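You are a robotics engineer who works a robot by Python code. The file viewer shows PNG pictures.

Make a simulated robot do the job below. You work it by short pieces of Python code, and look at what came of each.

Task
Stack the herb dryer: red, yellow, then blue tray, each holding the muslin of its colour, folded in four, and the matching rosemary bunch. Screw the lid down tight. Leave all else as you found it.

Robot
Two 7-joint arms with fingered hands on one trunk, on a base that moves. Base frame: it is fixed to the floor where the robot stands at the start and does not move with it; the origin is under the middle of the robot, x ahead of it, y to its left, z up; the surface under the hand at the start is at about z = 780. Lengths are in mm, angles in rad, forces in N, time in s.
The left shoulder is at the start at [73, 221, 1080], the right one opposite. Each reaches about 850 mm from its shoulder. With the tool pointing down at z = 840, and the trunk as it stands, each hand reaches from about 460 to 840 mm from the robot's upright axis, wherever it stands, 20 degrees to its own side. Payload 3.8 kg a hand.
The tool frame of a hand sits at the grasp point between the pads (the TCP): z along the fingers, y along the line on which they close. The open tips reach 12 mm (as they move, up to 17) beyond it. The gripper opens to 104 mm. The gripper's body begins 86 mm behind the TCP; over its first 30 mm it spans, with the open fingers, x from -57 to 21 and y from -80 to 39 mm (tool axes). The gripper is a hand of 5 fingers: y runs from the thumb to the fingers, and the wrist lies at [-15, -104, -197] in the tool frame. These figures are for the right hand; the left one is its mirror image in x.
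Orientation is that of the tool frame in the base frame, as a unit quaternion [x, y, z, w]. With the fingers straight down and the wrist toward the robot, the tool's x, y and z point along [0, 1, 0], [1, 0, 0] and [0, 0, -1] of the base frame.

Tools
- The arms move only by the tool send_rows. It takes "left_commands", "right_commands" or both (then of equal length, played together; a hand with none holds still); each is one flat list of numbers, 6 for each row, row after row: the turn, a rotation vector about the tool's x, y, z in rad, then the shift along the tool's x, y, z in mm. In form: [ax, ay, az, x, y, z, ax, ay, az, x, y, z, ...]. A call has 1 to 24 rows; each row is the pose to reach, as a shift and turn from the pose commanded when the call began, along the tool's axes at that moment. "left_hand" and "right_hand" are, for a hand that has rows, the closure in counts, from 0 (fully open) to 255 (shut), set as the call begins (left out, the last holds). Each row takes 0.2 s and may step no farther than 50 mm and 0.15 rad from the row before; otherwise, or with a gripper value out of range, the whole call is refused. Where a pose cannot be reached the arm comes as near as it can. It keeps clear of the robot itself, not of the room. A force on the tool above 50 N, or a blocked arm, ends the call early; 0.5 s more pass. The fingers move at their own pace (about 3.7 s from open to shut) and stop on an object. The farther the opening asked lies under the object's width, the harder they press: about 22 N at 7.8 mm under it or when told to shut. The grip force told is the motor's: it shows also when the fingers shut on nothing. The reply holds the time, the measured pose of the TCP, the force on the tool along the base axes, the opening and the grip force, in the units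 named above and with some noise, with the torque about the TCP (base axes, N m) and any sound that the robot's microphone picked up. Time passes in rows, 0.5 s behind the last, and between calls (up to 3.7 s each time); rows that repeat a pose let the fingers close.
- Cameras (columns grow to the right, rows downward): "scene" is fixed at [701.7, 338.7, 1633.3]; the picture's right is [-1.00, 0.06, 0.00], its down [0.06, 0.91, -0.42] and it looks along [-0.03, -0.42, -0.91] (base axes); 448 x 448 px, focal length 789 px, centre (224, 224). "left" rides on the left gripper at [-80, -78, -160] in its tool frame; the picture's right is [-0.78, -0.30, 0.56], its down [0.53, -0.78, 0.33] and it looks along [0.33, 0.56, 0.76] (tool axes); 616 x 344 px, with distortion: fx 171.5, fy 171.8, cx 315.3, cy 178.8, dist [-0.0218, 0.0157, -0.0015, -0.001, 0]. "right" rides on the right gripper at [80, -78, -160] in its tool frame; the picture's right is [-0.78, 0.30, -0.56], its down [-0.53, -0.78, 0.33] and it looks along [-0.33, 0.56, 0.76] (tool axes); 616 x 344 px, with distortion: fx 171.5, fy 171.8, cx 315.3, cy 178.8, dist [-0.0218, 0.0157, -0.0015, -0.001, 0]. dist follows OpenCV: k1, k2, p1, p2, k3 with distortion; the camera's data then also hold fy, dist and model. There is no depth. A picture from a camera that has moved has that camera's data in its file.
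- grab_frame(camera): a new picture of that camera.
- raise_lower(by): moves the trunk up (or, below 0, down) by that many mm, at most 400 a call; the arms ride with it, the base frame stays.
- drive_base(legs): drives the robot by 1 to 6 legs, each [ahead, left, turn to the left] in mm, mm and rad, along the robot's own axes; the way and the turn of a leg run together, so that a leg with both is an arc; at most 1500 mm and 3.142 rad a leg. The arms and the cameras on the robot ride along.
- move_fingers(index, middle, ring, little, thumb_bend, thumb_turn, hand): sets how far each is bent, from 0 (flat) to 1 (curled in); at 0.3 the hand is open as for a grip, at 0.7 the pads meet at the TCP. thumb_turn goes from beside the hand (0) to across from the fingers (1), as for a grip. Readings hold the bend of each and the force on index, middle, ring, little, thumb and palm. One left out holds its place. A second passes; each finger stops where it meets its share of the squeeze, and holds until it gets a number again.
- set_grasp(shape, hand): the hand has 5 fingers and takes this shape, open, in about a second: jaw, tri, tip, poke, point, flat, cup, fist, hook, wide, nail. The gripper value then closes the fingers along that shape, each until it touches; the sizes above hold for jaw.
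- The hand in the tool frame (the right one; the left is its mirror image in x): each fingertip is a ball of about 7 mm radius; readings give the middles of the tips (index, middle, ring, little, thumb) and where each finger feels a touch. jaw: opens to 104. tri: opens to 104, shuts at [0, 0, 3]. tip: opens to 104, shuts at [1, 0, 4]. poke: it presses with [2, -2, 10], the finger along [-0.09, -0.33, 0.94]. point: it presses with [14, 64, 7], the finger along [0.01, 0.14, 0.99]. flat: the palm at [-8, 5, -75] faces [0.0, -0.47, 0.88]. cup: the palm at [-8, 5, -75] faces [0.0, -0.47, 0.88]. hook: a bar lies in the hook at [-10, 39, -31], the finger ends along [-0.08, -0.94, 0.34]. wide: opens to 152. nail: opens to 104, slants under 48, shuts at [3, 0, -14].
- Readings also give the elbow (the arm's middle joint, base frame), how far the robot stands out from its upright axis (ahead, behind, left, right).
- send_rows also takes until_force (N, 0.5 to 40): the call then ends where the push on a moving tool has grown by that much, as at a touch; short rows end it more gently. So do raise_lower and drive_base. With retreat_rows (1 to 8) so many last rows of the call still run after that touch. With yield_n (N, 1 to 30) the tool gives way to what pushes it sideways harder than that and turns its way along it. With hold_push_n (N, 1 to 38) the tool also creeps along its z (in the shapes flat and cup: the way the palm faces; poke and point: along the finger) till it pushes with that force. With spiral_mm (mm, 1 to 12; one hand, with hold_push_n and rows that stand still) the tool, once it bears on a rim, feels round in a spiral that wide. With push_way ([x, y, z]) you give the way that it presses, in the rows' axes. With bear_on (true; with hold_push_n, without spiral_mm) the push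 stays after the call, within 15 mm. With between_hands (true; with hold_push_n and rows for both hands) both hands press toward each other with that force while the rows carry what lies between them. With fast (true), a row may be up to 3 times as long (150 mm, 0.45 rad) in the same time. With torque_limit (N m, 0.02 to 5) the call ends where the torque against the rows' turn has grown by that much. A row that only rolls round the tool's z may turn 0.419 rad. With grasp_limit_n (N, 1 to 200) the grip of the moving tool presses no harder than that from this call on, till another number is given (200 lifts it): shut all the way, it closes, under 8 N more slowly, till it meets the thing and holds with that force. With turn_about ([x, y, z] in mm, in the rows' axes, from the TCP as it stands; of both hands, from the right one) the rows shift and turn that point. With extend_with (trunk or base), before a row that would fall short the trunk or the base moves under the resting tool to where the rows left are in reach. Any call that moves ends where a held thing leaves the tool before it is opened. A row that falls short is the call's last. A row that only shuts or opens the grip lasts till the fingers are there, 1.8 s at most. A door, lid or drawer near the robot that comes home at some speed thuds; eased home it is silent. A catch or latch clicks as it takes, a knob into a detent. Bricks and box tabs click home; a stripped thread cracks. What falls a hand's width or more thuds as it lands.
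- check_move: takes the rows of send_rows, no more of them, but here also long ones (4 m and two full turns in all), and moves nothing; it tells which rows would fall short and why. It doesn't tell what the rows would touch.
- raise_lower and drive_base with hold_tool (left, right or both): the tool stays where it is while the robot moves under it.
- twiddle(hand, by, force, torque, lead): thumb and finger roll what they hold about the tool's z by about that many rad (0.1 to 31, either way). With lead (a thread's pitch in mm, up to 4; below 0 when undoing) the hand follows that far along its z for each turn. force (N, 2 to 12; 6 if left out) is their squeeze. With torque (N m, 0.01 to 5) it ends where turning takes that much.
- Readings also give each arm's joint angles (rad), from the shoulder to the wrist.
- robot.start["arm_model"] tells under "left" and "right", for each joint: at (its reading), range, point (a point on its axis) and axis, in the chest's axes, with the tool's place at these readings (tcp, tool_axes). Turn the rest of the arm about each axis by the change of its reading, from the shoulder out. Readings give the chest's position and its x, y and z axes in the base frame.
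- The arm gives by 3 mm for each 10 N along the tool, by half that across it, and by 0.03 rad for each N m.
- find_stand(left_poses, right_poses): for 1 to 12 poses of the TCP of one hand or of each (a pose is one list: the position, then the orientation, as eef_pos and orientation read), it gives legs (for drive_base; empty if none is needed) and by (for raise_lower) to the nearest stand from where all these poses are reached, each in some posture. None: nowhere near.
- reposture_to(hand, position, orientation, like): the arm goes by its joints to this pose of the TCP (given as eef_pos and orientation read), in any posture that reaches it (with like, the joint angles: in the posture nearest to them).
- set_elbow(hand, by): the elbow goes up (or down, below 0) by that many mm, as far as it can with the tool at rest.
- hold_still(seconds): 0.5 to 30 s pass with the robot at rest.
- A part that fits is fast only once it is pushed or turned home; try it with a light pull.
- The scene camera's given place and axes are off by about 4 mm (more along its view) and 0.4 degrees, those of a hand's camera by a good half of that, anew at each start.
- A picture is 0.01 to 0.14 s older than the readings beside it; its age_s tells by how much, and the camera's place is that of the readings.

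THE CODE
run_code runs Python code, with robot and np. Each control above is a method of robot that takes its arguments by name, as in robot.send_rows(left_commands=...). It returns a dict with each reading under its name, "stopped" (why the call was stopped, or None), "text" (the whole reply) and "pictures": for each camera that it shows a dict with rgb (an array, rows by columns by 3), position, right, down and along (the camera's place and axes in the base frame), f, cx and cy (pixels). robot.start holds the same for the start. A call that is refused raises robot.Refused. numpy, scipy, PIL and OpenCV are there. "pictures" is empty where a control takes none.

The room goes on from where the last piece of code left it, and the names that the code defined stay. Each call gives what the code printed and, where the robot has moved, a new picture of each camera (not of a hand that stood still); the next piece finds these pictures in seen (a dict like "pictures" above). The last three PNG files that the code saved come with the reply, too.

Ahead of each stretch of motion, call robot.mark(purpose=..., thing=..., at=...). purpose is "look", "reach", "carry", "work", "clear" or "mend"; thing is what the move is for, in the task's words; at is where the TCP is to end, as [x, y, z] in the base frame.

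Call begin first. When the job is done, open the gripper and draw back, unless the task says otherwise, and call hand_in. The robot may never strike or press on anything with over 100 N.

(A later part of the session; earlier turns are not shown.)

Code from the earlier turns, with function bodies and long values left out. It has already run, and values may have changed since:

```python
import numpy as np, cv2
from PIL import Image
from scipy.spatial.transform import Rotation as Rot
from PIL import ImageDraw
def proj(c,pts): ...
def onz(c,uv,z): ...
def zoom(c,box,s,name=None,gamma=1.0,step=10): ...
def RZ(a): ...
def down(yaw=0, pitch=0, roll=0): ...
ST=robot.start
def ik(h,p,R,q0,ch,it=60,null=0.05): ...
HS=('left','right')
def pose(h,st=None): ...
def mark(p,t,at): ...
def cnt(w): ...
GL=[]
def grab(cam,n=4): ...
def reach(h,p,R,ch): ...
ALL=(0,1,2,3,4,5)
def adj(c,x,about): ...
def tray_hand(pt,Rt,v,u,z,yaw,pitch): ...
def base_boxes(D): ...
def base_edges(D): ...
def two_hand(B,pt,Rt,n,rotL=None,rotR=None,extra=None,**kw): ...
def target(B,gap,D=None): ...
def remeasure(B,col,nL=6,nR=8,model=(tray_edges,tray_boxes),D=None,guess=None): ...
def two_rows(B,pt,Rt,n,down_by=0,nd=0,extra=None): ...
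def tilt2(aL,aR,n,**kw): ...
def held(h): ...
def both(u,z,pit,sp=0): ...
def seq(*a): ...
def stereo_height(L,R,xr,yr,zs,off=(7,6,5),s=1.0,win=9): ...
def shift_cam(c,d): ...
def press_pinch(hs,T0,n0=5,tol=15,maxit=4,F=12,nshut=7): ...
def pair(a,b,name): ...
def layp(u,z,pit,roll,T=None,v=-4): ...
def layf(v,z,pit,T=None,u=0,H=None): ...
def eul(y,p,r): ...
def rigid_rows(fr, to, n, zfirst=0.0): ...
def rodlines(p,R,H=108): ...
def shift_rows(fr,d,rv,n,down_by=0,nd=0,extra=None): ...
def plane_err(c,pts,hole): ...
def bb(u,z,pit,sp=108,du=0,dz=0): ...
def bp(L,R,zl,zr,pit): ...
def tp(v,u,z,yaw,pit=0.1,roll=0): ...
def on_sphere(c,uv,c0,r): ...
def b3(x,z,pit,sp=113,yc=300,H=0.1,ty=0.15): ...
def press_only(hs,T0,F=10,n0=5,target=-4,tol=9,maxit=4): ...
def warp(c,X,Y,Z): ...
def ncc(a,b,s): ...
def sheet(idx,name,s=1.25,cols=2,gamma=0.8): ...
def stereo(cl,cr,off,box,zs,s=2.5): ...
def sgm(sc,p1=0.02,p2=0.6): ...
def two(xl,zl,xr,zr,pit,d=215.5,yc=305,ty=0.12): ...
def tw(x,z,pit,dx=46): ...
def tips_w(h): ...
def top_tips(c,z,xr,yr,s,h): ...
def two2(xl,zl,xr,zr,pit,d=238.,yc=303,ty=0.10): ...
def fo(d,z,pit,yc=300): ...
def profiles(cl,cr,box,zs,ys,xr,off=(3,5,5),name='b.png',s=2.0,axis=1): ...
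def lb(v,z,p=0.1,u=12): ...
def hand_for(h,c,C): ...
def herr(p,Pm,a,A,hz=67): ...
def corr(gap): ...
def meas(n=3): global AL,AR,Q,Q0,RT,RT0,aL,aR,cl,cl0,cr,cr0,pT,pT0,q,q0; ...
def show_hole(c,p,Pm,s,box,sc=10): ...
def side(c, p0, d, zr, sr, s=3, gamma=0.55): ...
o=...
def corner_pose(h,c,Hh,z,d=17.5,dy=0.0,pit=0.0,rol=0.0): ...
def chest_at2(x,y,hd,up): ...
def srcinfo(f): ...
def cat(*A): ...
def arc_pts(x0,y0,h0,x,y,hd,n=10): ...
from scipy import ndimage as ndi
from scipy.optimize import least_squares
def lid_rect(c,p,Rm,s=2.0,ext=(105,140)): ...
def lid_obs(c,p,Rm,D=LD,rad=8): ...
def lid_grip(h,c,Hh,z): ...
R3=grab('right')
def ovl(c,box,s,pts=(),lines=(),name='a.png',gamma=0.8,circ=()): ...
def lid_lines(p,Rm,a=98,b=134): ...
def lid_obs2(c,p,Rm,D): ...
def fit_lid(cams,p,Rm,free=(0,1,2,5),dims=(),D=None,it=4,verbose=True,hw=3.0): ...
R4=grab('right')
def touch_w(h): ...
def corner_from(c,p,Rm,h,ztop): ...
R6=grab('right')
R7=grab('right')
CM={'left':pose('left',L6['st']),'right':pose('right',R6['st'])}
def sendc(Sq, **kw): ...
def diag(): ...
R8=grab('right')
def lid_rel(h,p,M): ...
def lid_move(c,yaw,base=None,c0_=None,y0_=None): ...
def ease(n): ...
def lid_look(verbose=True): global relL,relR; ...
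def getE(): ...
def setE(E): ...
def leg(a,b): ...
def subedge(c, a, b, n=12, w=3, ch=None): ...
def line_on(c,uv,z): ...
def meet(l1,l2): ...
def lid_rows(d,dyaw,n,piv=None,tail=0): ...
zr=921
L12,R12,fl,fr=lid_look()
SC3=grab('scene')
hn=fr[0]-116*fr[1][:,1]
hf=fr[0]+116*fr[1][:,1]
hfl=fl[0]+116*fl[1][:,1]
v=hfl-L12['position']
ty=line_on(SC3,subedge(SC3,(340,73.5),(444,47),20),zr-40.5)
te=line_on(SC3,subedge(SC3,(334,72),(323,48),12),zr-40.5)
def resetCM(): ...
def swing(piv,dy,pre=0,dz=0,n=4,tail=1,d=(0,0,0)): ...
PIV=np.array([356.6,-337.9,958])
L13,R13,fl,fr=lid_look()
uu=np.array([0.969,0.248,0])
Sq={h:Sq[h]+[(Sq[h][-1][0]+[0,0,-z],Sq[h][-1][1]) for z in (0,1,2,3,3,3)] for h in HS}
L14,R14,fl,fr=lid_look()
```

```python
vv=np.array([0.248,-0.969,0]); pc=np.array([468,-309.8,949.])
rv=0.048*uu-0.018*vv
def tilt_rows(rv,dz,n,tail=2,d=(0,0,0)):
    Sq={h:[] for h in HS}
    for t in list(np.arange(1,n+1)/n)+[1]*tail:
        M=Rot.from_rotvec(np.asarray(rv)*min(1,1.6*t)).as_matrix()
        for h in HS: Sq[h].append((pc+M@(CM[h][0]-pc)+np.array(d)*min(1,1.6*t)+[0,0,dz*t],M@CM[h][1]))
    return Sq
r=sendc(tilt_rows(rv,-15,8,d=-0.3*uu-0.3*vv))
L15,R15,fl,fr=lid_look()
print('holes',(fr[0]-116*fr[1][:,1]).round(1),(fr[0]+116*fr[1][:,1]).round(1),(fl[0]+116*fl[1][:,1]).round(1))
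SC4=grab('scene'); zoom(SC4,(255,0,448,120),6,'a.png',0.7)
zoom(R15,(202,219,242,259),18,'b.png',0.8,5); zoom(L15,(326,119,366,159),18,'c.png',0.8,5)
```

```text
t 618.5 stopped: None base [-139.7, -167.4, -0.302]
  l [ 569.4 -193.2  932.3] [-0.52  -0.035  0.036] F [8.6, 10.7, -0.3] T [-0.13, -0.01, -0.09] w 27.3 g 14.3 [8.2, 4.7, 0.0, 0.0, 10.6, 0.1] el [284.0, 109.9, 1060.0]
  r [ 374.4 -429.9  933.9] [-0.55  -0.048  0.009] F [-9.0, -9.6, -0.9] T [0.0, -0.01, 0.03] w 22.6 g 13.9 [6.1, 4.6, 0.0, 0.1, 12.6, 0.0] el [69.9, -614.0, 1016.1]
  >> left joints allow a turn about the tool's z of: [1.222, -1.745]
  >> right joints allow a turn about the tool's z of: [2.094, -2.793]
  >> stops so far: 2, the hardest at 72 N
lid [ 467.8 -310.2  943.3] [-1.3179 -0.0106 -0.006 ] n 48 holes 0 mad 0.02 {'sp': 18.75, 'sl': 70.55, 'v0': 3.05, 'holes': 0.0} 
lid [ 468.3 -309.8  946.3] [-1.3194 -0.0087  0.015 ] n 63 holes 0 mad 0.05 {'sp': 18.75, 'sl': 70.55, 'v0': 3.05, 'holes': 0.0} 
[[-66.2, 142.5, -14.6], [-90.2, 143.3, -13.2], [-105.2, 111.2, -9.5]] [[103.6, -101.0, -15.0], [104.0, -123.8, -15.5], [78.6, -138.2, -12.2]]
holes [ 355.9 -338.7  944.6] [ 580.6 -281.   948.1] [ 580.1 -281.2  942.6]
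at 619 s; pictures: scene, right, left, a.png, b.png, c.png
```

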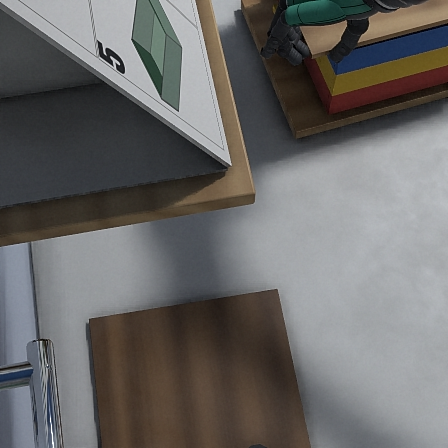

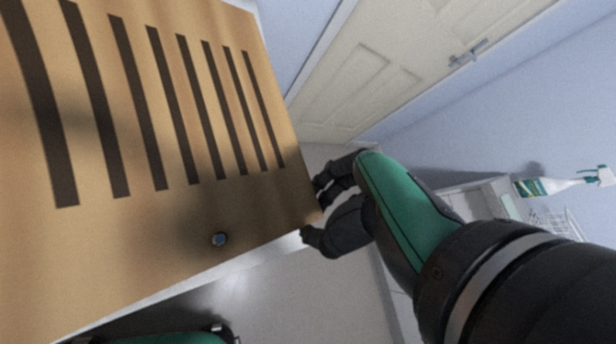

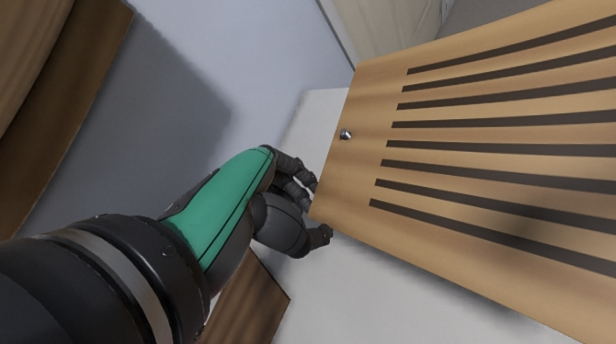

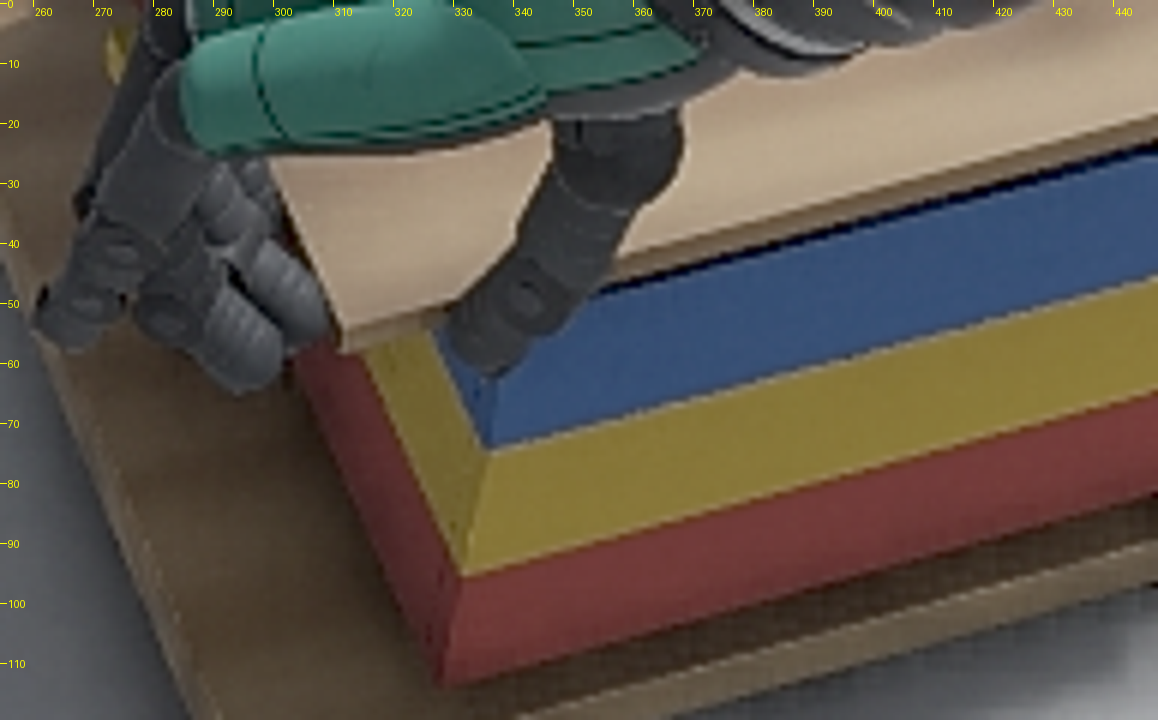

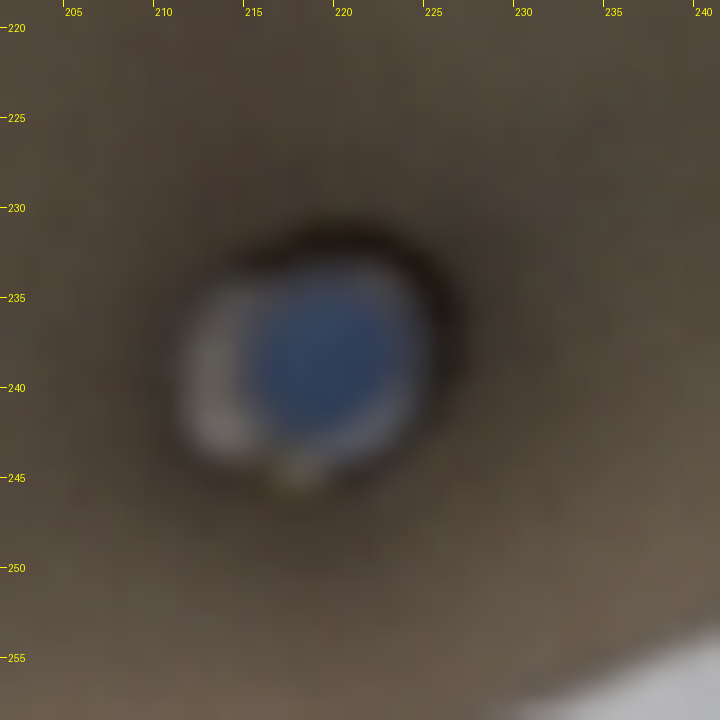

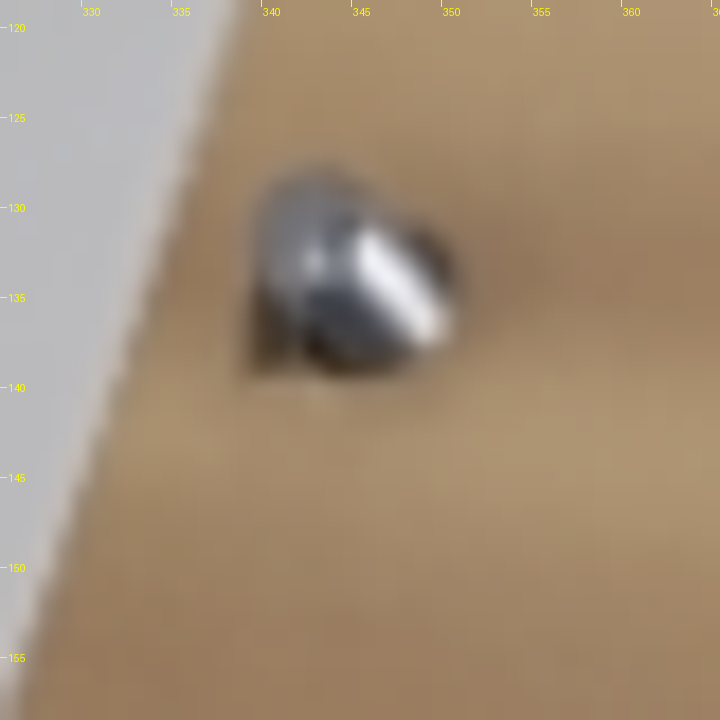

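```python
pc=np.array([468,-309.8,934.])
r=sendc(tilt_rows(0.012*uu-0.004*vv,-8,5,tail=3))
L16,R16,fl,fr=lid_look()
print('holes',(fr[0]-116*fr[1][:,1]).round(1),(fr[0]+116*fr[1][:,1]).round(1),(fl[0]+116*fl[1][:,1]).round(1))
SC5=grab('scene'); zoom(SC5,(255,0,448,120),6,'a.png',0.7)
```

```text
t 620.2 stopped: None base [-139.7, -167.4, -0.302]
  l [ 569.3 -192.7  927. ] [-0.522 -0.043  0.041] F [10.1, 12.3, 2.3] T [-0.15, 0.02, -0.09] w 27.1 g 13.9 [9.0, 5.3, 0.0, 0.0, 11.1, 0.0] el [284.9, 109.1, 1059.0]
  r [ 373.8 -429.7  925.6] [-0.546 -0.053  0.012] F [-11.2, -10.0, 0.3] T [-0.01, -0.09, -0.04] w 19.7 g 13.8 [7.7, 1.4, 0.0, 0.0, 11.7, 0.0] el [68.2, -615.2, 1011.9]
  >> left joints allow a turn about the tool's z of: [1.222, -1.745]
  >> right joints allow a turn about the tool's z of: [2.094, -2.793]
  >> stops so far: 2, the hardest at 72 N
lid [ 468.4 -309.8  939.7] [-1.3152 -0.0066 -0.0191] n 47 holes 0 mad 0.02 {'sp': 18.75, 'sl': 70.55, 'v0': 3.05, 'holes': 0.0} 
lid [ 469.  -309.6  942.6] [-1.3172 -0.0061  0.0009] n 60 holes 0 mad 0.04 {'sp': 18.75, 'sl': 70.55, 'v0': 3.05, 'holes': 0.0} 
[[-66.1, 142.2, -15.0], [-90.1, 143.2, -13.3], [-105.2, 111.1, -9.9]] [[101.0, -103.6, -21.5], [99.8, -127.4, -20.0], [78.9, -135.9, -17.4]]
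holes [ 356.7 -338.7  942.5] [ 581.2 -280.5  942.7] [ 580.5 -280.6  937.5]
at 620 s; pictures: scene, right, left, a.png
```

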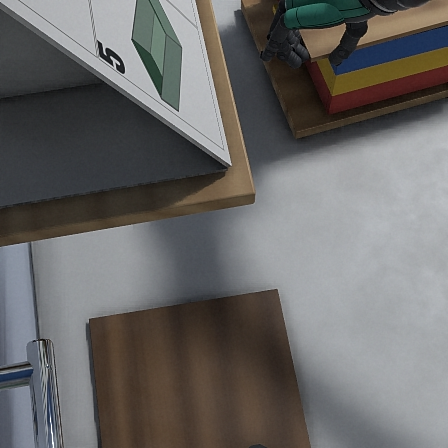

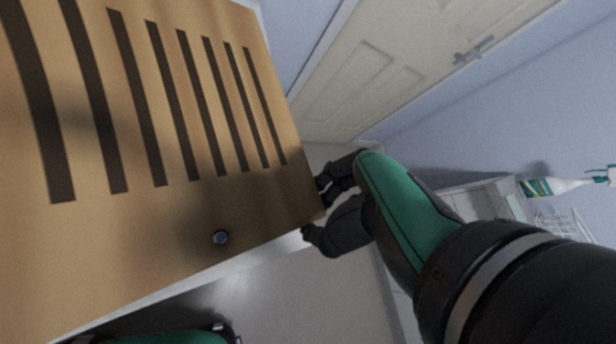

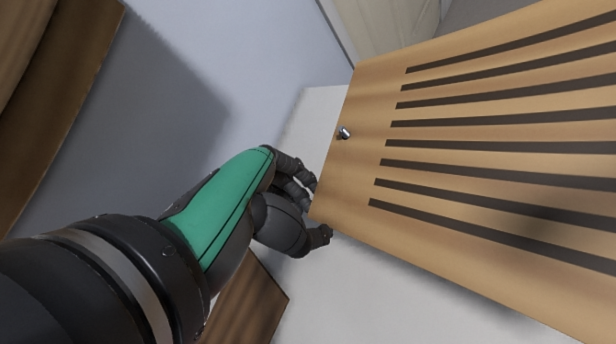

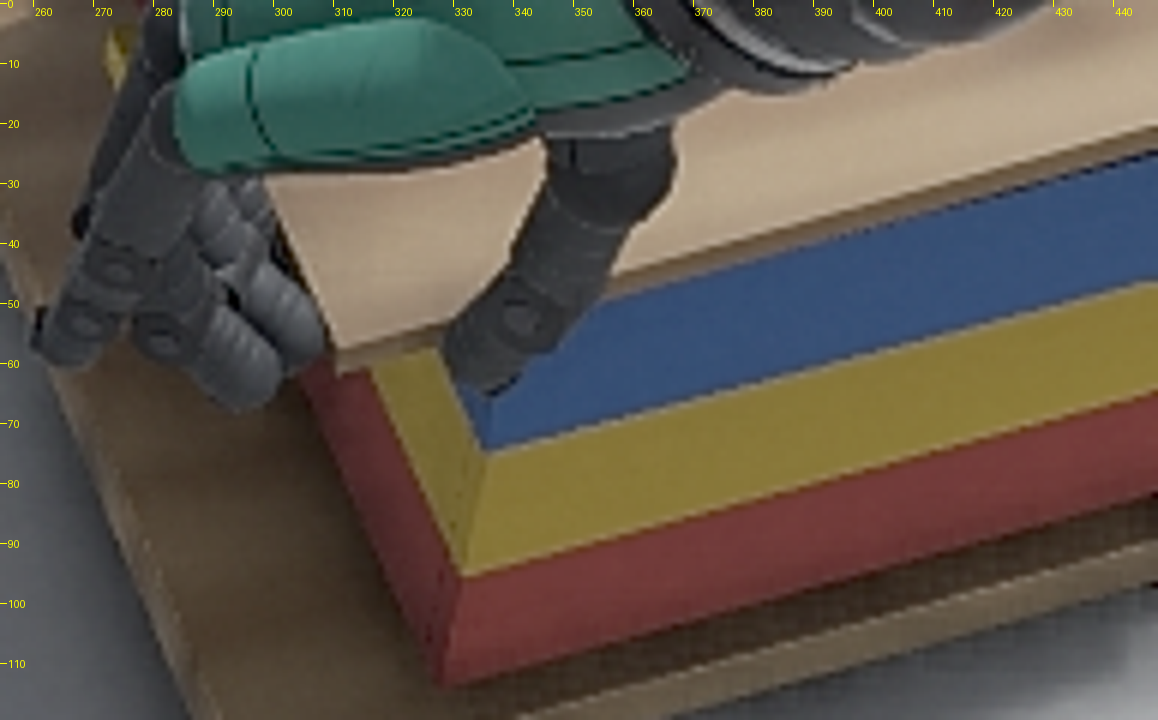

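```python
mark('clear','lid',[560,-190,1000])
r=sendc(swing(PIV,0,pre=-7,n=4,tail=1),left_hand=cnt(66),right_hand=cnt(66))
L17,R17,fl,fr=lid_look()
print('holes',(fr[0]-116*fr[1][:,1]).round(1),(fr[0]+116*fr[1][:,1]).round(1),(fl[0]+116*fl[1][:,1]).round(1))
SC6=grab('scene'); zoom(SC6,(255,0,448,120),6,'a.png',0.7)
```

```text
t 621.7 stopped: None base [-139.7, -167.4, -0.302]
  l [ 569.4 -193.4  925.6] [-0.532 -0.049  0.035] F [0.2, 1.1, 0.8] T [-0.13, 0.05, -0.09] w 67.8 g 0.0 [0.0, 0.0, 0.1, 0.0, 0.0, 0.0] el [285.1, 108.0, 1058.2]
  r [ 371.5 -431.1  926.1] [-0.539 -0.051  0.015] F [0.0, 0.3, 0.2] T [-0.05, 0.0, -0.02] w 64.9 g 0.0 [0.2, 0.1, 0.0, 0.0, 0.0, 0.0] el [64.9, -616.8, 1010.9]
  >> left joints allow a turn about the tool's z of: [1.222, -1.745]
  >> right joints allow a turn about the tool's z of: [2.094, -2.793]
  >> stops so far: 2, the hardest at 72 N
lid [ 467.2 -310.2  939. ] [-1.3211 -0.004  -0.0139] n 47 holes 0 mad 0.02 {'sp': 18.75, 'sl': 70.55, 'v0': 3.05, 'holes': 0.0} 
lid [ 467.8 -309.8  941.9] [-1.3227 -0.0029  0.0063] n 61 holes 0 mad 0.05 {'sp': 18.75, 'sl': 70.55, 'v0': 3.05, 'holes': 0.0} 
[[-54.9, 153.2, -17.7], [-68.7, 163.2, -16.5], [-116.8, 99.1, -13.0]] [[116.9, -87.3, -21.6], [127.9, -102.0, -21.8], [65.4, -152.2, -16.2]]
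holes [ 355.3 -338.3  941.2] [ 580.2 -281.4  942.6] [ 579.5 -281.6  937.4]
at 622 s; pictures: scene, right, left, a.png
```

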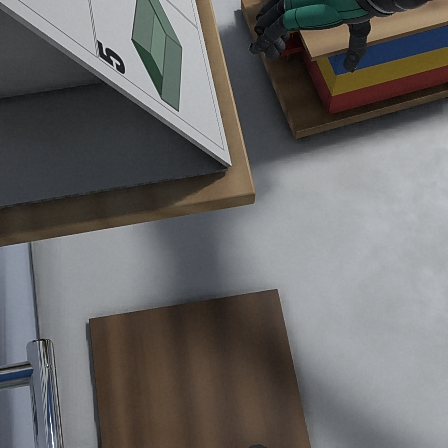

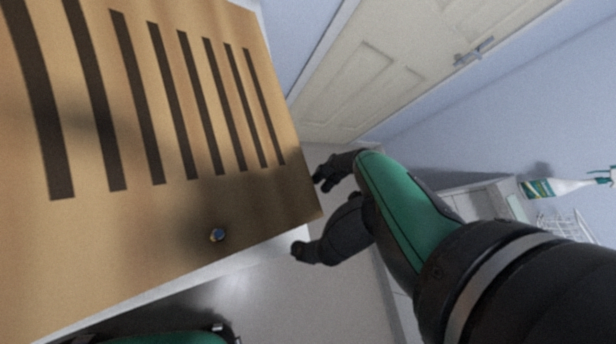

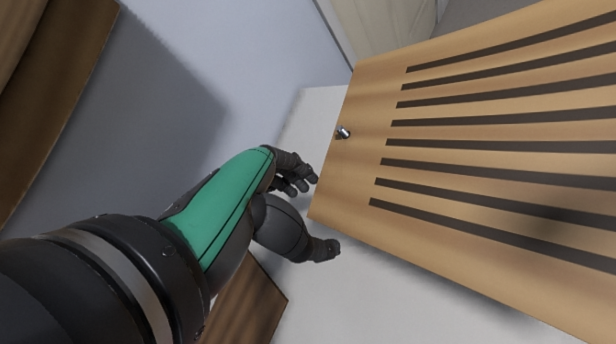

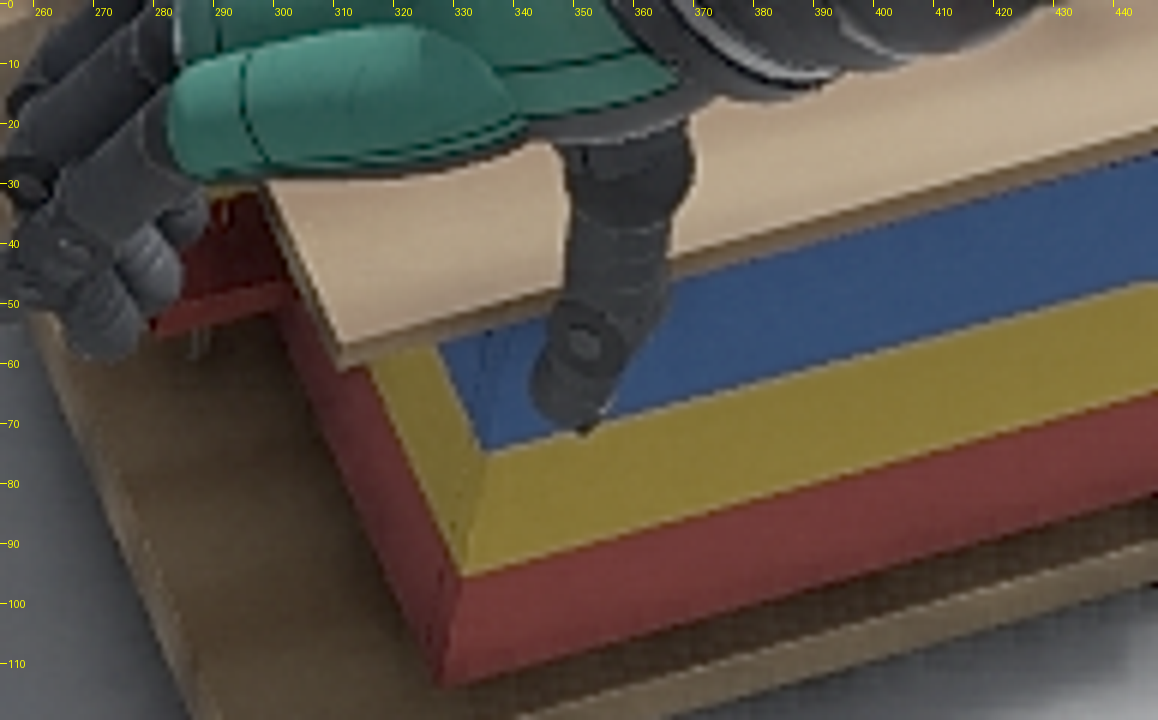

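```python
LIDF_L=fl; LIDF_R=fr; STUD_L=L17; STUD_R=R17
n2=np.array([847,218,803.])
tiles=[]
for c in [R3,R4,R6,R7,R8]+[GL[i] for i in range(251,268) if GL[i]['cam']!='scene']:
    u,v=proj(c,n2[None])[0]
    if not(12<u<604 and 12<v<332): continue
    b=(int(u)-22,int(v)-22,int(u)+22,int(v)+22); im=zoom(c,b,7,None,0.55); ImageDraw.Draw(im).text((100,290),'%s %d %s'%(c['cam'],[i for i,g in enumerate(GL) if g is c][0],np.round(c['position']).astype(int)),fill=(255,0,0)); tiles.append(im)
print(len(tiles))
Wd=Image.new('RGB',(308*5,308*((len(tiles)+4)//5)))
for i,t in enumerate(tiles): Wd.paste(t,(308*(i%5),308*(i//5)))
Wd.save('a.png')
```

```text
21
at 622 s; pictures: a.png
```

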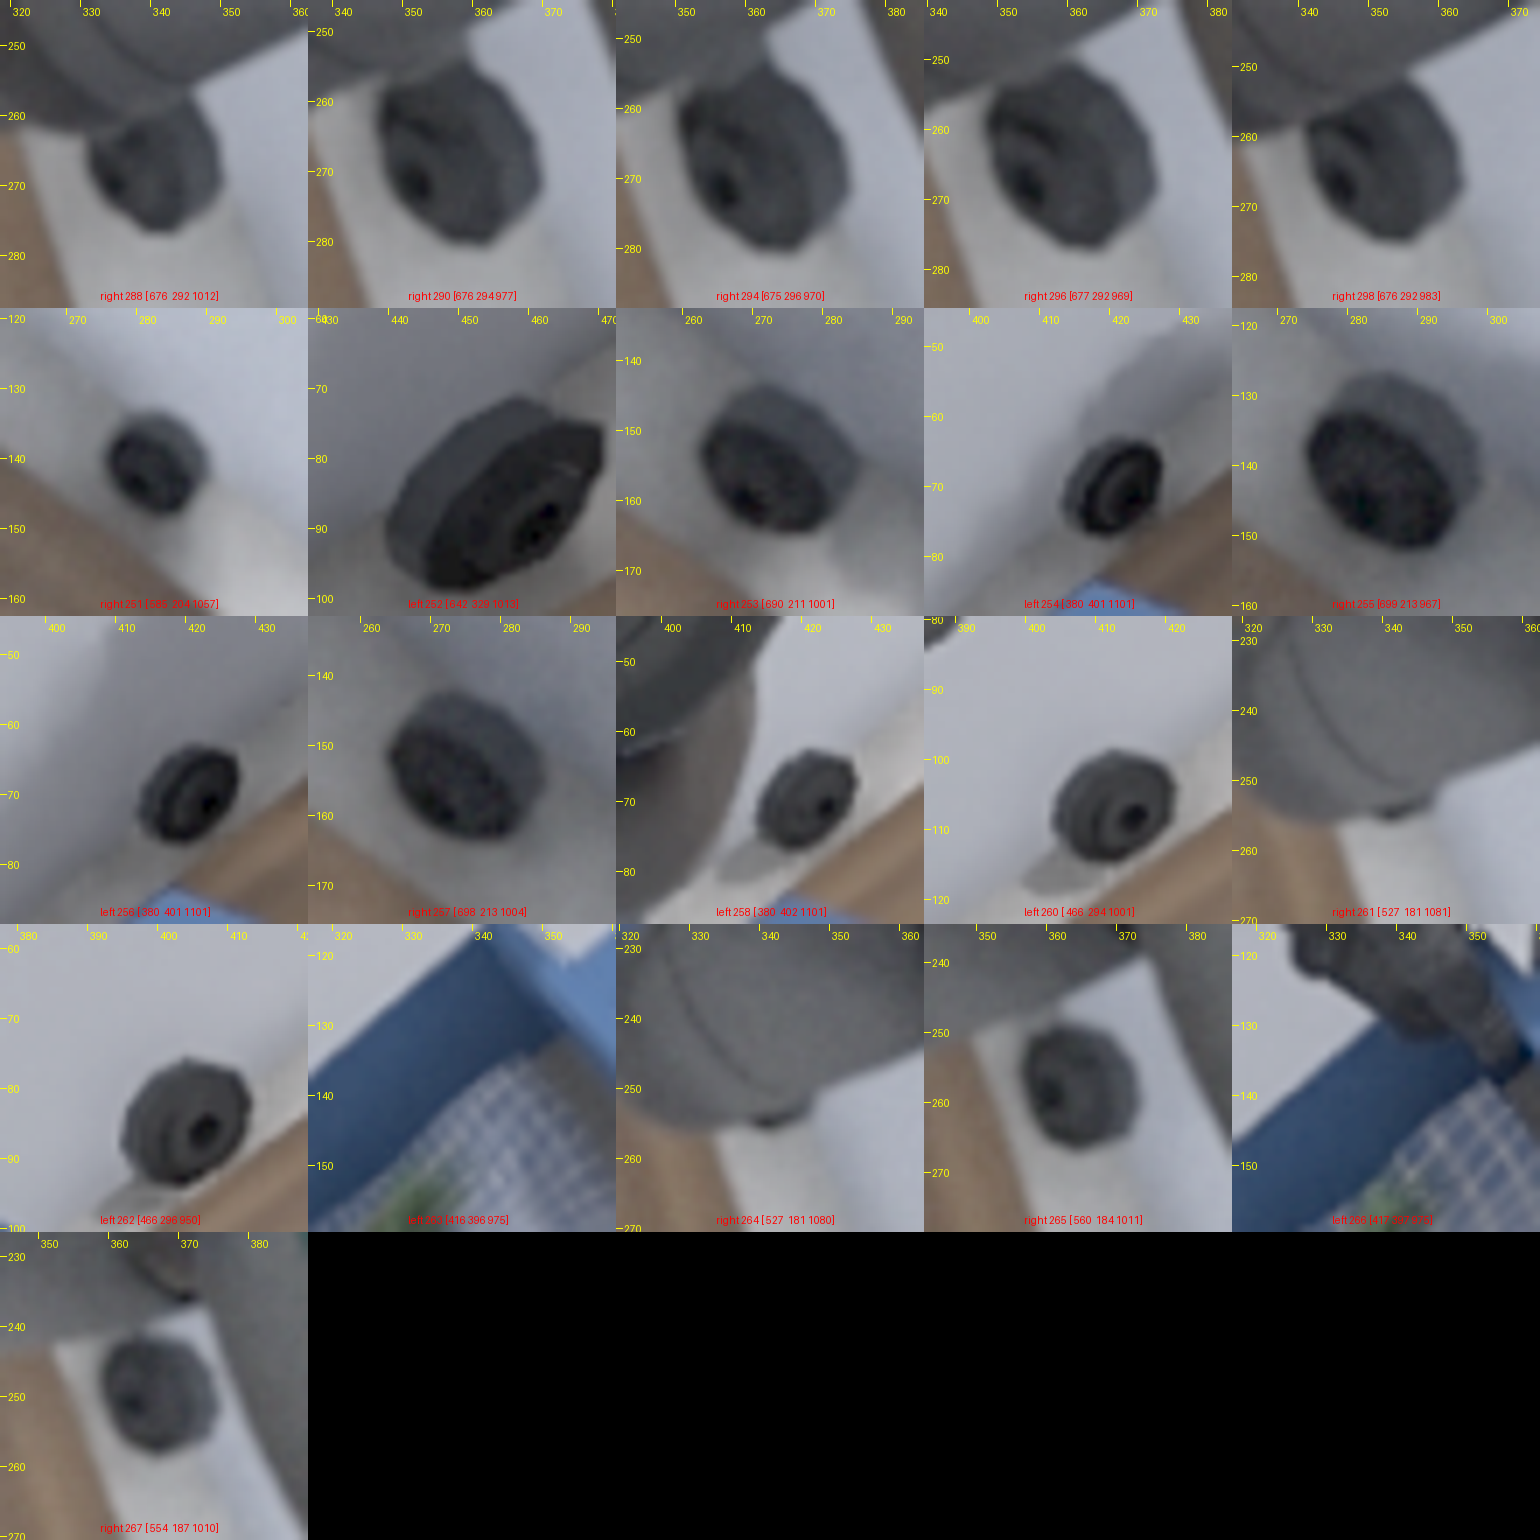

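```python
tiles=[]
for i,c in enumerate(GL[:251]):
    if c['cam']=='scene': continue
    u,v=proj(c,n2[None])[0]
    if not(15<u<600 and 15<v<330): continue
    if (n2-c['position'])@np.array(c['along'])<50: continue
    b=(int(u)-30,int(v)-30,int(u)+30,int(v)+30); im=zoom(c,b,3,None,0.6,50); ImageDraw.Draw(im).text((10,165),'%s %d t%.0f'%(c['cam'],i,c['t']),fill=(255,0,0)); tiles.append(im)
print(len(tiles))
tiles=tiles[:24]+tiles[24::max(1,(len(tiles)-24)//24+1)]
Wd=Image.new('RGB',(180*8,180*((len(tiles)+7)//8)))
for i,t in enumerate(tiles): Wd.paste(t,(180*(i%8),180*(i//8)))
Wd.save('a.png')
```

```text
182
at 622 s; pictures: a.png
```

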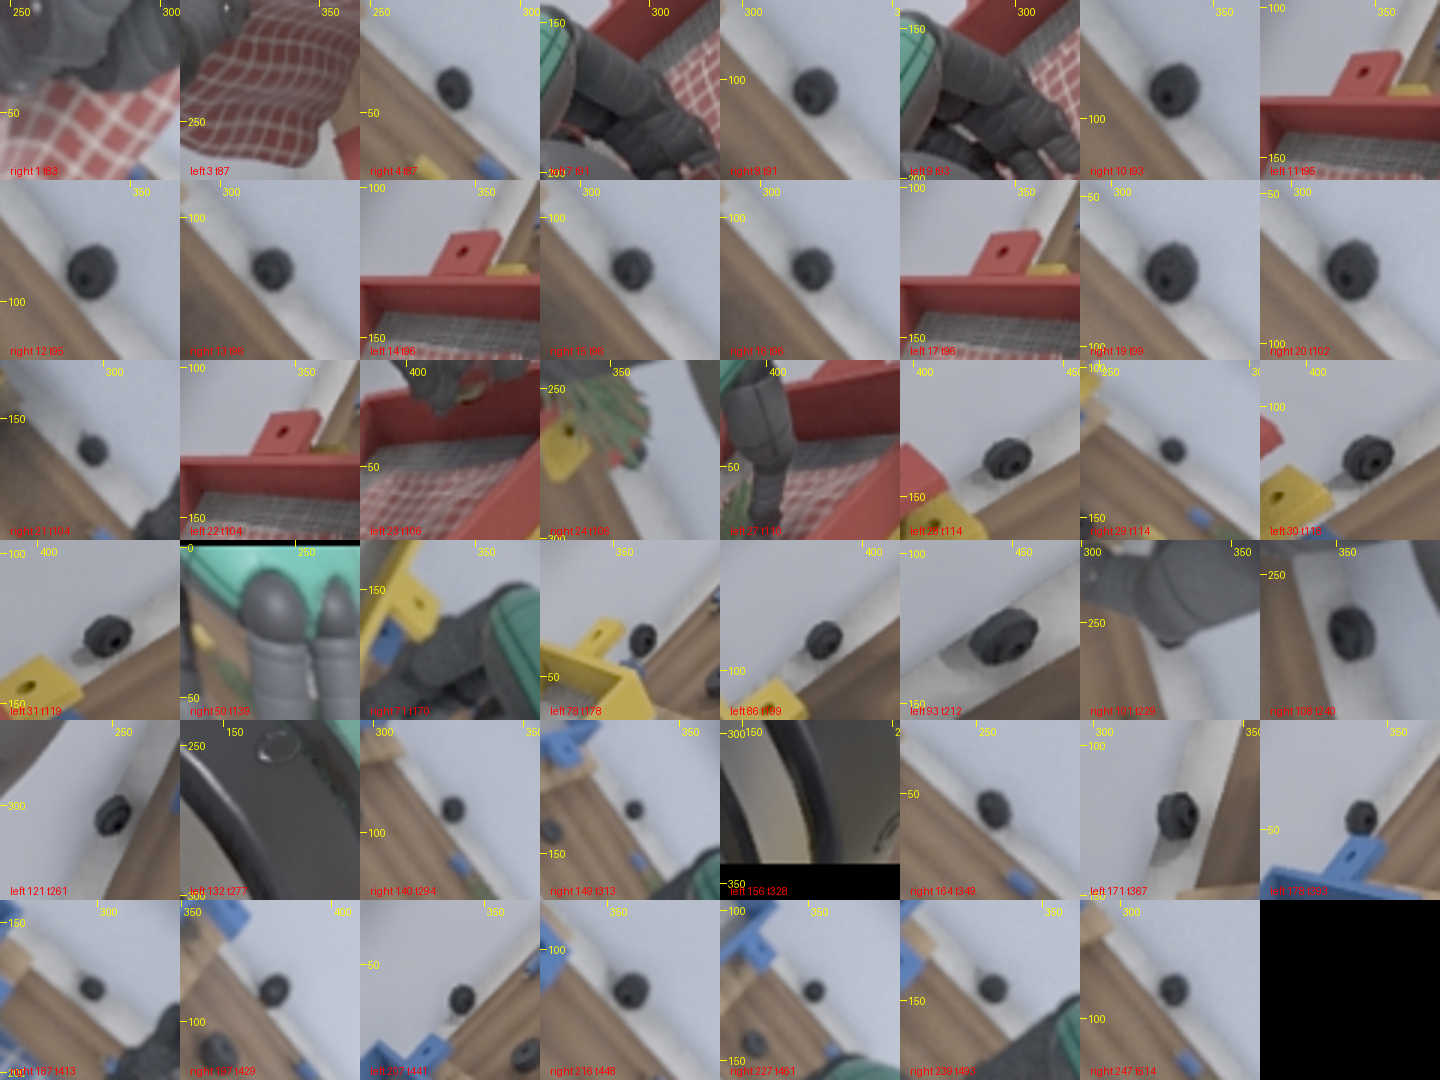

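```python
from scipy.spatial import ConvexHull
ND={'R':17.0,'t':12.0,'rh':9.0,'lh':8.0,'N':12}
def nut_verts(p,M,D):
    # nut frame: origin in the middle of the disc, +z from the hub to the disc's top
    N=int(D['N']); th=np.arange(N)*2*np.pi/N; t2=np.arange(24)*2*np.pi/24
    disc=np.r_[[[D['R']*np.cos(a),D['R']*np.sin(a),z] for a in th for z in (-D['t']/2,D['t']/2)]]
    hub=np.r_[[[D['rh']*np.cos(a),D['rh']*np.sin(a),z] for a in t2 for z in (-D['t']/2,-D['t']/2-D['lh'])]]
    return p+disc@M.T,p+hub@M.T
def sd_poly(uv,X):
    h=ConvexHull(uv); return (X@h.equations[:,:2].T+h.equations[:,2]).max(1)
def nut_sd(c,p,M,D,X):
    a,b=nut_verts(p,M,D); return np.minimum(sd_poly(proj(c,a),X),sd_poly(proj(c,b),X))
def nut_outline(c,p,M,D,n=48):
    c0_=proj(c,p[None])[0]; th=np.arange(n)*2*np.pi/n; d=np.c_[np.cos(th),np.sin(th)]; lo=np.zeros(n); hi=np.full(n,70.)
    a,b=nut_verts(p,M,D); ua,ub=proj(c,a),proj(c,b)
    for _ in range(12):
        m=(lo+hi)/2; X=c0_+d*m[:,None]; s=np.minimum(sd_poly(ua,X),sd_poly(ub,X)); lo=np.where(s<0,m,lo); hi=np.where(s<0,hi,m)
    return c0_+d*lo[:,None],d
def nut_edge(c,p,M,D,w=4,ratio=1.35):
    X,d=nut_outline(c,p,M,D); g=np.asarray(c['rgb'],float).mean(2); t=np.arange(-w,w+.01,.2); out=[]
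    for x,e in zip(X,d):
        Y=x+t[:,None]*e; pr=ndi.map_coordinates(g,[Y[:,1],Y[:,0]],order=3,mode='nearest'); gr=np.gradient(pr); i=gr[3:-3].argmax()+3
        lo=pr[max(0,i-10):max(1,i-5)].mean(); hi=pr[min(len(t)-1,i+6):i+11].mean()
        if hi<ratio*lo or hi-lo<14: continue
        m=abs(t-t[i])<1.3; gg=np.clip(gr[m]-.3*gr[i],0,None); out.append(x+e*(gg*t[m]).sum()/gg.sum())
    return np.array(out).reshape(-1,2)
def fit_nut(cams,p,M,free=ALL,dims=(),D=None,ws=(5,3,2.4,2.4),per=0.0,holes=None,verbose=True,ratio=1.35):
    D=dict(D or ND); p=np.array(p,float); M=np.array(M); off=np.zeros((len(cams),3))
    for w in ws:
        Xs=[nut_edge(c,p+o,M,D,w,ratio) for c,o in zip(cams,off)]
        def un(x):
            z=np.zeros(6); z[list(free)]=x[:len(free)]; D2=dict(D)
            for i,k in enumerate(dims): D2[k]=D[k]+x[len(free)+i]
            o=off+x[len(free)+len(dims):].reshape(-1,3) if per else off
            return p+z[:3],Rot.from_rotvec(z[3:]/17).as_matrix()@M,D2,o
        def f(x):
            q,M2,D2,o=un(x); res=[nut_sd(c,q+oo,M2,D2,X) for c,X,oo in zip(cams,Xs,o) if len(X)]
            for i,(uv,end) in (holes or {}).items():
                hp=q+o[i]+M2[:,2]*(D2['t']/2 if end>0 else -D2['t']/2-D2['lh']); res.append(2*(proj(cams[i],hp[None])[0]-uv))
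            if per: res.append(o.ravel()/per*.3)
            res.append(0.01*x)
            return np.concatenate(res)
        sol=least_squares(f,np.zeros(len(free)+len(dims)+(3*len(cams) if per else 0)),loss='soft_l1',f_scale=.3,diff_step=None,x_scale=1.0)
        p,M,D,off=un(sol.x)
    n=sum(len(X) for X in Xs)
    if verbose: print('nut',p.round(1),'axis',M[:,2].round(3),'x',M[:,0].round(2),'n',n,'mad %.3f'%np.median(abs(sol.fun[:n])),{k:round(float(v),2) for k,v in D.items()})
    return p,M,D,off
def show_nut(c,p,M,D,s=10,hw=26,gamma=0.55,pts=()):
    u,v=proj(c,p[None])[0]; box=(int(u)-hw,int(v)-hw,int(u)+hw,int(v)+hw); im=zoom(c,box,s,None,gamma); d=ImageDraw.Draw(im)
    T=lambda uv:[((a-box[0]+.5)*s,(b-box[1]+.5)*s) for a,b in uv]
    a,b=nut_verts(p,M,D)
    for X,col in ((a[0::2],(0,255,255)),(a[1::2],(255,255,0)),(b[1::2],(255,0,255))):
        q=T(proj(c,X)); d.line(q+q[:1],fill=col)
    for X in [p+M[:,2]*D['t']/2,p-M[:,2]*(D['t']/2+D['lh'])]+list(pts):
        (x,y),=T(proj(c,np.array([X]))); d.ellipse([x-2,y-2,x+2,y+2],fill=(255,0,0))
    return im
def tile(ims,name,nc=4):
    w,h=ims[0].size; Wd=Image.new('RGB',(w*min(nc,len(ims)),h*((len(ims)+nc-1)//nc)))
    for i,t in enumerate(ims): Wd.paste(t,(w*(i%nc),h*(i//nc)))
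    Wd.save(name)
cams=[R4,R7,GL[255],GL[257],GL[265],GL[252],GL[262],GL[93]]
M0=RZ(0.1)@Rot.from_rotvec([0,np.pi/2,0]).as_matrix()
res={}
for N in (8,10,12):
    for sp in (0,.5):
        res[N,sp]=fit_nut(cams,(848,218,803),M0@RZ(sp*2*np.pi/N),dims=('R','t'),D=dict(ND,N=N),per=3.0,ws=(7,4,2.4,2.4))
```

```text
nut [874.3 208.2 770.4] axis [ 0.999  0.041 -0.02 ] x [-0.02  0.05 -1.  ] n 384 mad 0.203 {'R': 17.9, 't': 13.22, 'rh': 9.0, 'lh': 8.0, 'N': 8.0}
nut [869.3 210.4 776.2] axis [ 0.997  0.041 -0.058] x [-0.07  0.36 -0.93] n 379 mad 0.198 {'R': 17.64, 't': 12.04, 'rh': 9.0, 'lh': 8.0, 'N': 8.0}
nut [867.7 211.  777.5] axis [ 0.997  0.034 -0.073] x [-0.07 -0.08 -0.99] n 381 mad 0.104 {'R': 17.23, 't': 11.63, 'rh': 9.0, 'lh': 8.0, 'N': 10.0}
nut [867.5 211.1 777.7] axis [ 0.997  0.033 -0.072] x [-0.08  0.53 -0.85] n 381 mad 0.106 {'R': 17.22, 't': 11.62, 'rh': 9.0, 'lh': 8.0, 'N': 10.0}
nut [860.1 214.1 785.7] axis [ 0.993  0.029 -0.114] x [-0.11 -0.14 -0.98] n 382 mad 0.137 {'R': 16.64, 't': 9.87, 'rh': 9.0, 'lh': 8.0, 'N': 12.0}
nut [860.9 213.9 784.8] axis [ 0.994  0.025 -0.102] x [-0.1   0.3  -0.95] n 380 mad 0.147 {'R': 16.74, 't': 10.05, 'rh': 9.0, 'lh': 8.0, 'N': 12.0}
at 622 s; pictures: none, as the robot has not moved
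```

```python
ND=dict(ND,N=10,R=15.5,t=11,rh=8,lh=6)
camsR=[R4,R7,GL[255],GL[257],GL[265]]
Mf=res[10,0][1]
p2,M2,D2,off=fit_nut(camsR,(849,218,799.0),Mf,free=(0,1,3,4,5),dims=('R','t'),per=1.0,ws=(7,4,2.4,2.4)); print(off.round(1))
camsL=[GL[252],GL[262],GL[93],GL[171]]
p2l,M2l,D2l,offl=fit_nut(camsL,(843,216,793.0),Mf,free=(0,1,3,4,5),dims=('R','t'),per=1.0,ws=(7,4,2.4,2.4)); print(offl.round(1))
tile([show_nut(c,p2+o,M2,D2,8,22) for c,o in zip(camsR[:4],off)]+[show_nut(c,p2l+o,M2l,D2l,8,22) for c,o in zip(camsL,offl)],'a.png')
```

```text
nut [849.4 218.4 799. ] axis [0.999 0.045 0.015] x [ 0.02 -0.09 -1.  ] n 239 mad 0.091 {'R': 15.35, 't': 12.14, 'rh': 8.0, 'lh': 6.0, 'N': 10.0}
[[-0.3 -0.  -0.9]
 [-0.  -0.5 -1.1]
 [-0.3  0.   1.5]
 [-0.1  0.4  1.7]
 [ 1.   0.1  0.3]]
nut [848.5 214.8 793. ] axis [0.994 0.098 0.045] x [ 0.05 -0.08 -1.  ] n 192 mad 0.100 {'R': 15.68, 't': 13.41, 'rh': 8.0, 'lh': 6.0, 'N': 10.0}
[[-1.7  0.3  0.1]
 [ 0.2  0.7 -4. ]
 [-0.2 -1.9  0.4]
 [ 2.3  0.   2.5]]
at 622 s; pictures: a.png
```

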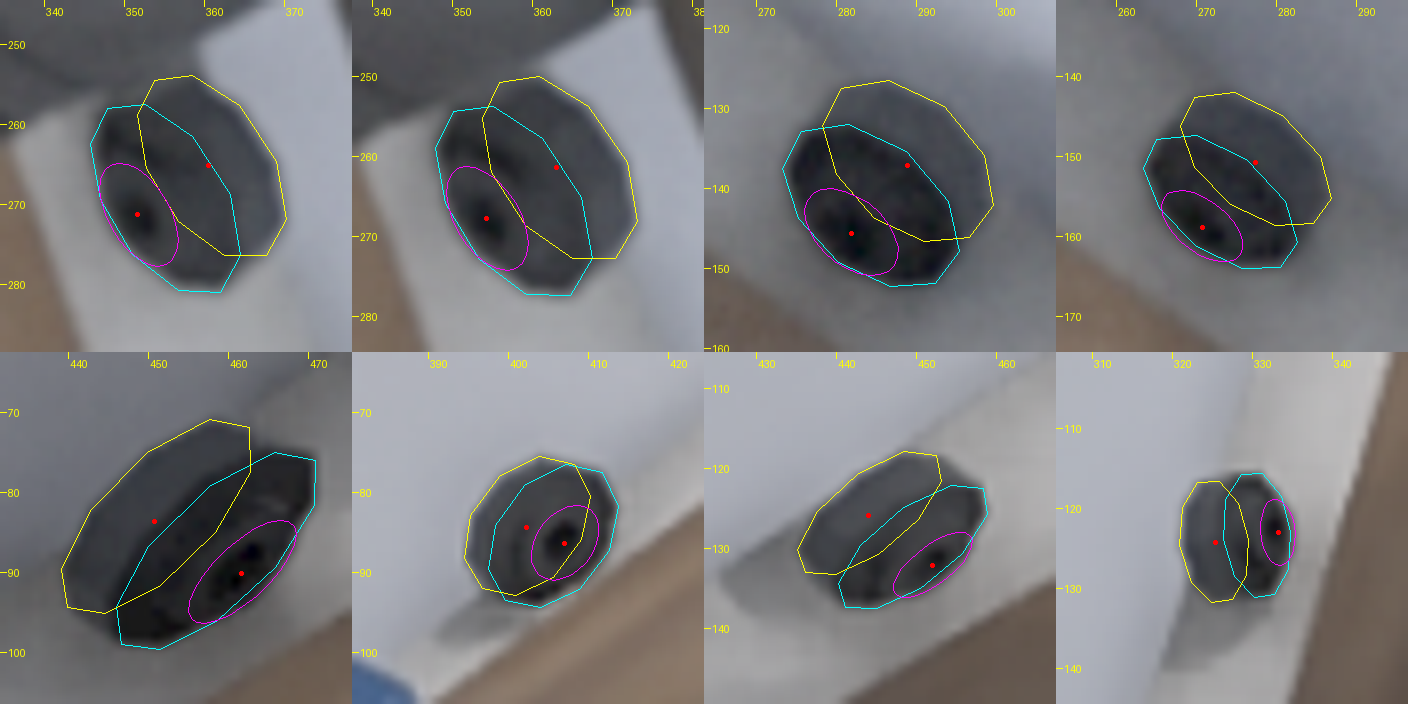

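```python
am=robot.start['arm_model']
print({h:[np.round(j['range'],2).tolist() for j in (am[h]['joints'] if isinstance(am[h],dict) and 'joints' in am[h] else am[h])] for h in HS} if True else '')
def shake(h,psi,th):
    # closing level and across the heading psi; the tool leans by th from straight down toward the heading; camera side up / forward
    s=1 if h=='right' else -1
    x=s*np.array([np.cos(th),0,np.sin(th)]); y=np.array([0,-s,0.]); z=np.array([np.sin(th),0,-np.cos(th)])
    return RZ(psi)@np.c_[x,y,z]
print(np.linalg.det(shake('left',0,.5)),np.linalg.det(shake('right',0,.5)))
o=ik('right',np.array([849,218,799.]),shake('right',.05,.55),np.array(ST['right_joint angles']),chest_at2(-17,500,.4,-100)); print(len(o),[np.round(x,2) for x in o[:3]])
```

```text
Traceback (most recent call last):
  File "code265", line 2, in <module>
    print({h:[np.round(j['range'],2).tolist() for j in (am[h]['joints'] if isinstance(am[h],dict) and 'joints' in am[h] else am[h])] for h in HS} if True else '')
                       ~^^^^^^^^^
TypeError: string indices must be integers, not 'str'
at 622 s; pictures: none, as the robot has not moved
```

```python
print(am['right'])
def shake(h,psi,th):
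    s=1 if h=='right' else -1
    x=s*np.array([np.cos(th),0,np.sin(th)]); y=np.array([0,-s,0.]); z=np.array([np.sin(th),0,-np.cos(th)])
    return RZ(psi)@np.c_[x,y,z]
print(np.linalg.det(shake('left',0,.5)),np.linalg.det(shake('right',0,.5)))
o=ik('right',np.array([849,218,799.]),shake('right',.05,.55),np.array(ST['right_joint angles']),chest_at2(-17,500,.4,-100)); print(len(o),[np.round(x,2) for x in o[:3]])
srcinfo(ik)
```

```text
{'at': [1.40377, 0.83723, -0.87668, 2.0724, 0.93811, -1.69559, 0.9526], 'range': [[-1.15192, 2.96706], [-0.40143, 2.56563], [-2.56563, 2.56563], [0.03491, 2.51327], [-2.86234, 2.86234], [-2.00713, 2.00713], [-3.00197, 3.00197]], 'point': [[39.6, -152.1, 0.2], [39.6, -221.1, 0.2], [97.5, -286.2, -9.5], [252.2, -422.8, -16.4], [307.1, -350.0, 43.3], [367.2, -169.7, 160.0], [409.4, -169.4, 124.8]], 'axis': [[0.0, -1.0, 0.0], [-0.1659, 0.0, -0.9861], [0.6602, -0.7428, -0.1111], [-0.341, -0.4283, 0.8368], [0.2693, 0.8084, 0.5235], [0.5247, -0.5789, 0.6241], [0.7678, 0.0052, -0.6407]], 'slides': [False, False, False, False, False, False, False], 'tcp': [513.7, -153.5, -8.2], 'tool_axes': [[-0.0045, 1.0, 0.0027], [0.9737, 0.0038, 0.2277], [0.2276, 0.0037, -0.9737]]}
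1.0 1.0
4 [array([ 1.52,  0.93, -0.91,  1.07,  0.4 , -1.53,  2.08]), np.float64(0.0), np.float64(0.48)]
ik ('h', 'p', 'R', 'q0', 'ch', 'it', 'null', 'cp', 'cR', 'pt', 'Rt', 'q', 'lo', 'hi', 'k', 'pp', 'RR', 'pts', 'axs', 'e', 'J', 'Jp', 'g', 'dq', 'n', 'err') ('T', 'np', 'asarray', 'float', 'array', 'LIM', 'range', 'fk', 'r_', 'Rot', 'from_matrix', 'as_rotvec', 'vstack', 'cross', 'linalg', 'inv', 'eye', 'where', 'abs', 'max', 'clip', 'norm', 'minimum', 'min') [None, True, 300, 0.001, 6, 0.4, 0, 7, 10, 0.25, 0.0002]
at 622 s; pictures: none, as the robot has not moved
```

```python
QR=np.array([1.52,.93,-.91,1.07,.4,-1.53,2.08])
QN={h:np.array(ST[h+'_joint angles']) for h in HS}; print(QN)
def best_ik(h,p,Rm,ch,q0s):
    b=None
    for q0 in q0s:
        q,err,m,pts=ik(h,np.asarray(p,float),Rm,np.array(q0),ch)
        if err<1 and (b is None or m>b[2]): b=(q,err,m,pts)
    return b
QL=QR*np.array([1,1,1,1,1,1,-1])
o=ik('left',np.array([845,215,795.]),shake('left',.05,.55),QN['left'],chest_at2(40,0,-.1,-100)); print(np.round(o[0],2),o[1:3]); QL=o[0]
n1={'left':np.array([660,215,800.]),'right':np.array([667,221,806.])}
for h2,h1 in (('right','left'),('left','right')):
    out=[]
    for up in (-20,-100):
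        for y in np.arange(-100,560,40):
            for hd in np.arange(-.4,.65,.1):
                ph=abs(hd-.105); dist=max(200,90*np.cos(ph)+185*np.sin(ph)+125-55)
                x=250-.11*y-dist/.994; ch=chest_at2(x,y,hd,up)
                d2=reach(h2,np.array([849,218,799.]),shake(h2,.05,.55),ch)
                d1,yw=min((reach(h1,n1[h1],down(yw),ch),yw) for yw in hd+np.arange(-.9,.91,.3))
                out.append((max(d1,d2),d2,d1,up,round(x),y,round(hd,1),round(yw,2)))
    out.sort(); print(h2,'takes nut2'); [print('  ',o) for o in out[:5]]; print('  ',[o for o in out if o[3]==-20][:2])
```

```text
{'left': array([ 1.785,  0.7  , -1.314,  1.375,  1.218, -1.262,  0.435]), 'right': array([ 1.578,  0.627, -1.093,  1.881,  0.874, -1.789,  1.253])}
[ 1.8   0.41 -1.39  0.94  0.59 -1.65  2.37] (np.float64(7.714606155372078e-05), np.float64(0.3564047833228734))
right takes nut2
   (588, 583, 588, -100, 16, np.int64(300), np.float64(0.3), np.float64(-0.3))
   (592, 592, 579, -100, 15, np.int64(220), np.float64(0.4), np.float64(-0.2))
   (593, 593, 566, -100, 20, np.int64(260), np.float64(0.3), np.float64(-0.3))
   (597, 597, 589, -100, 11, np.int64(340), np.float64(0.2), np.float64(-0.4))
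   (598, 597, 598, -100, 5, np.int64(180), np.float64(0.5), np.float64(-0.1))
   [(615, 615, 608, -20, 16, np.int64(300), np.float64(0.3), np.float64(-0.3)), (618, 613, 618, -20, 10, np.int64(260), np.float64(0.4), np.float64(-0.2))]
left takes nut2
   (587, 580, 587, -100, 47, np.int64(20), np.float64(-0.1), np.float64(0.5))
   (592, 592, 586, -100, 51, np.int64(-20), np.float64(-0.0), np.float64(0.6))
   (594, 594, 566, -100, 42, np.int64(60), np.float64(-0.1), np.float64(0.5))
   (597, 597, 580, -100, 26, np.int64(100), np.float64(-0.2), np.float64(0.4))
   (599, 582, 599, -100, 31, np.int64(60), np.float64(-0.2), np.float64(0.4))
   [(613, 613, 606, -20, 47, np.int64(20), np.float64(-0.1), np.float64(0.5)), (617, 614, 617, -20, 31, np.int64(60), np.float64(-0.2), np.float64(0.4))]
at 622 s; pictures: none, as the robot has not moved
```

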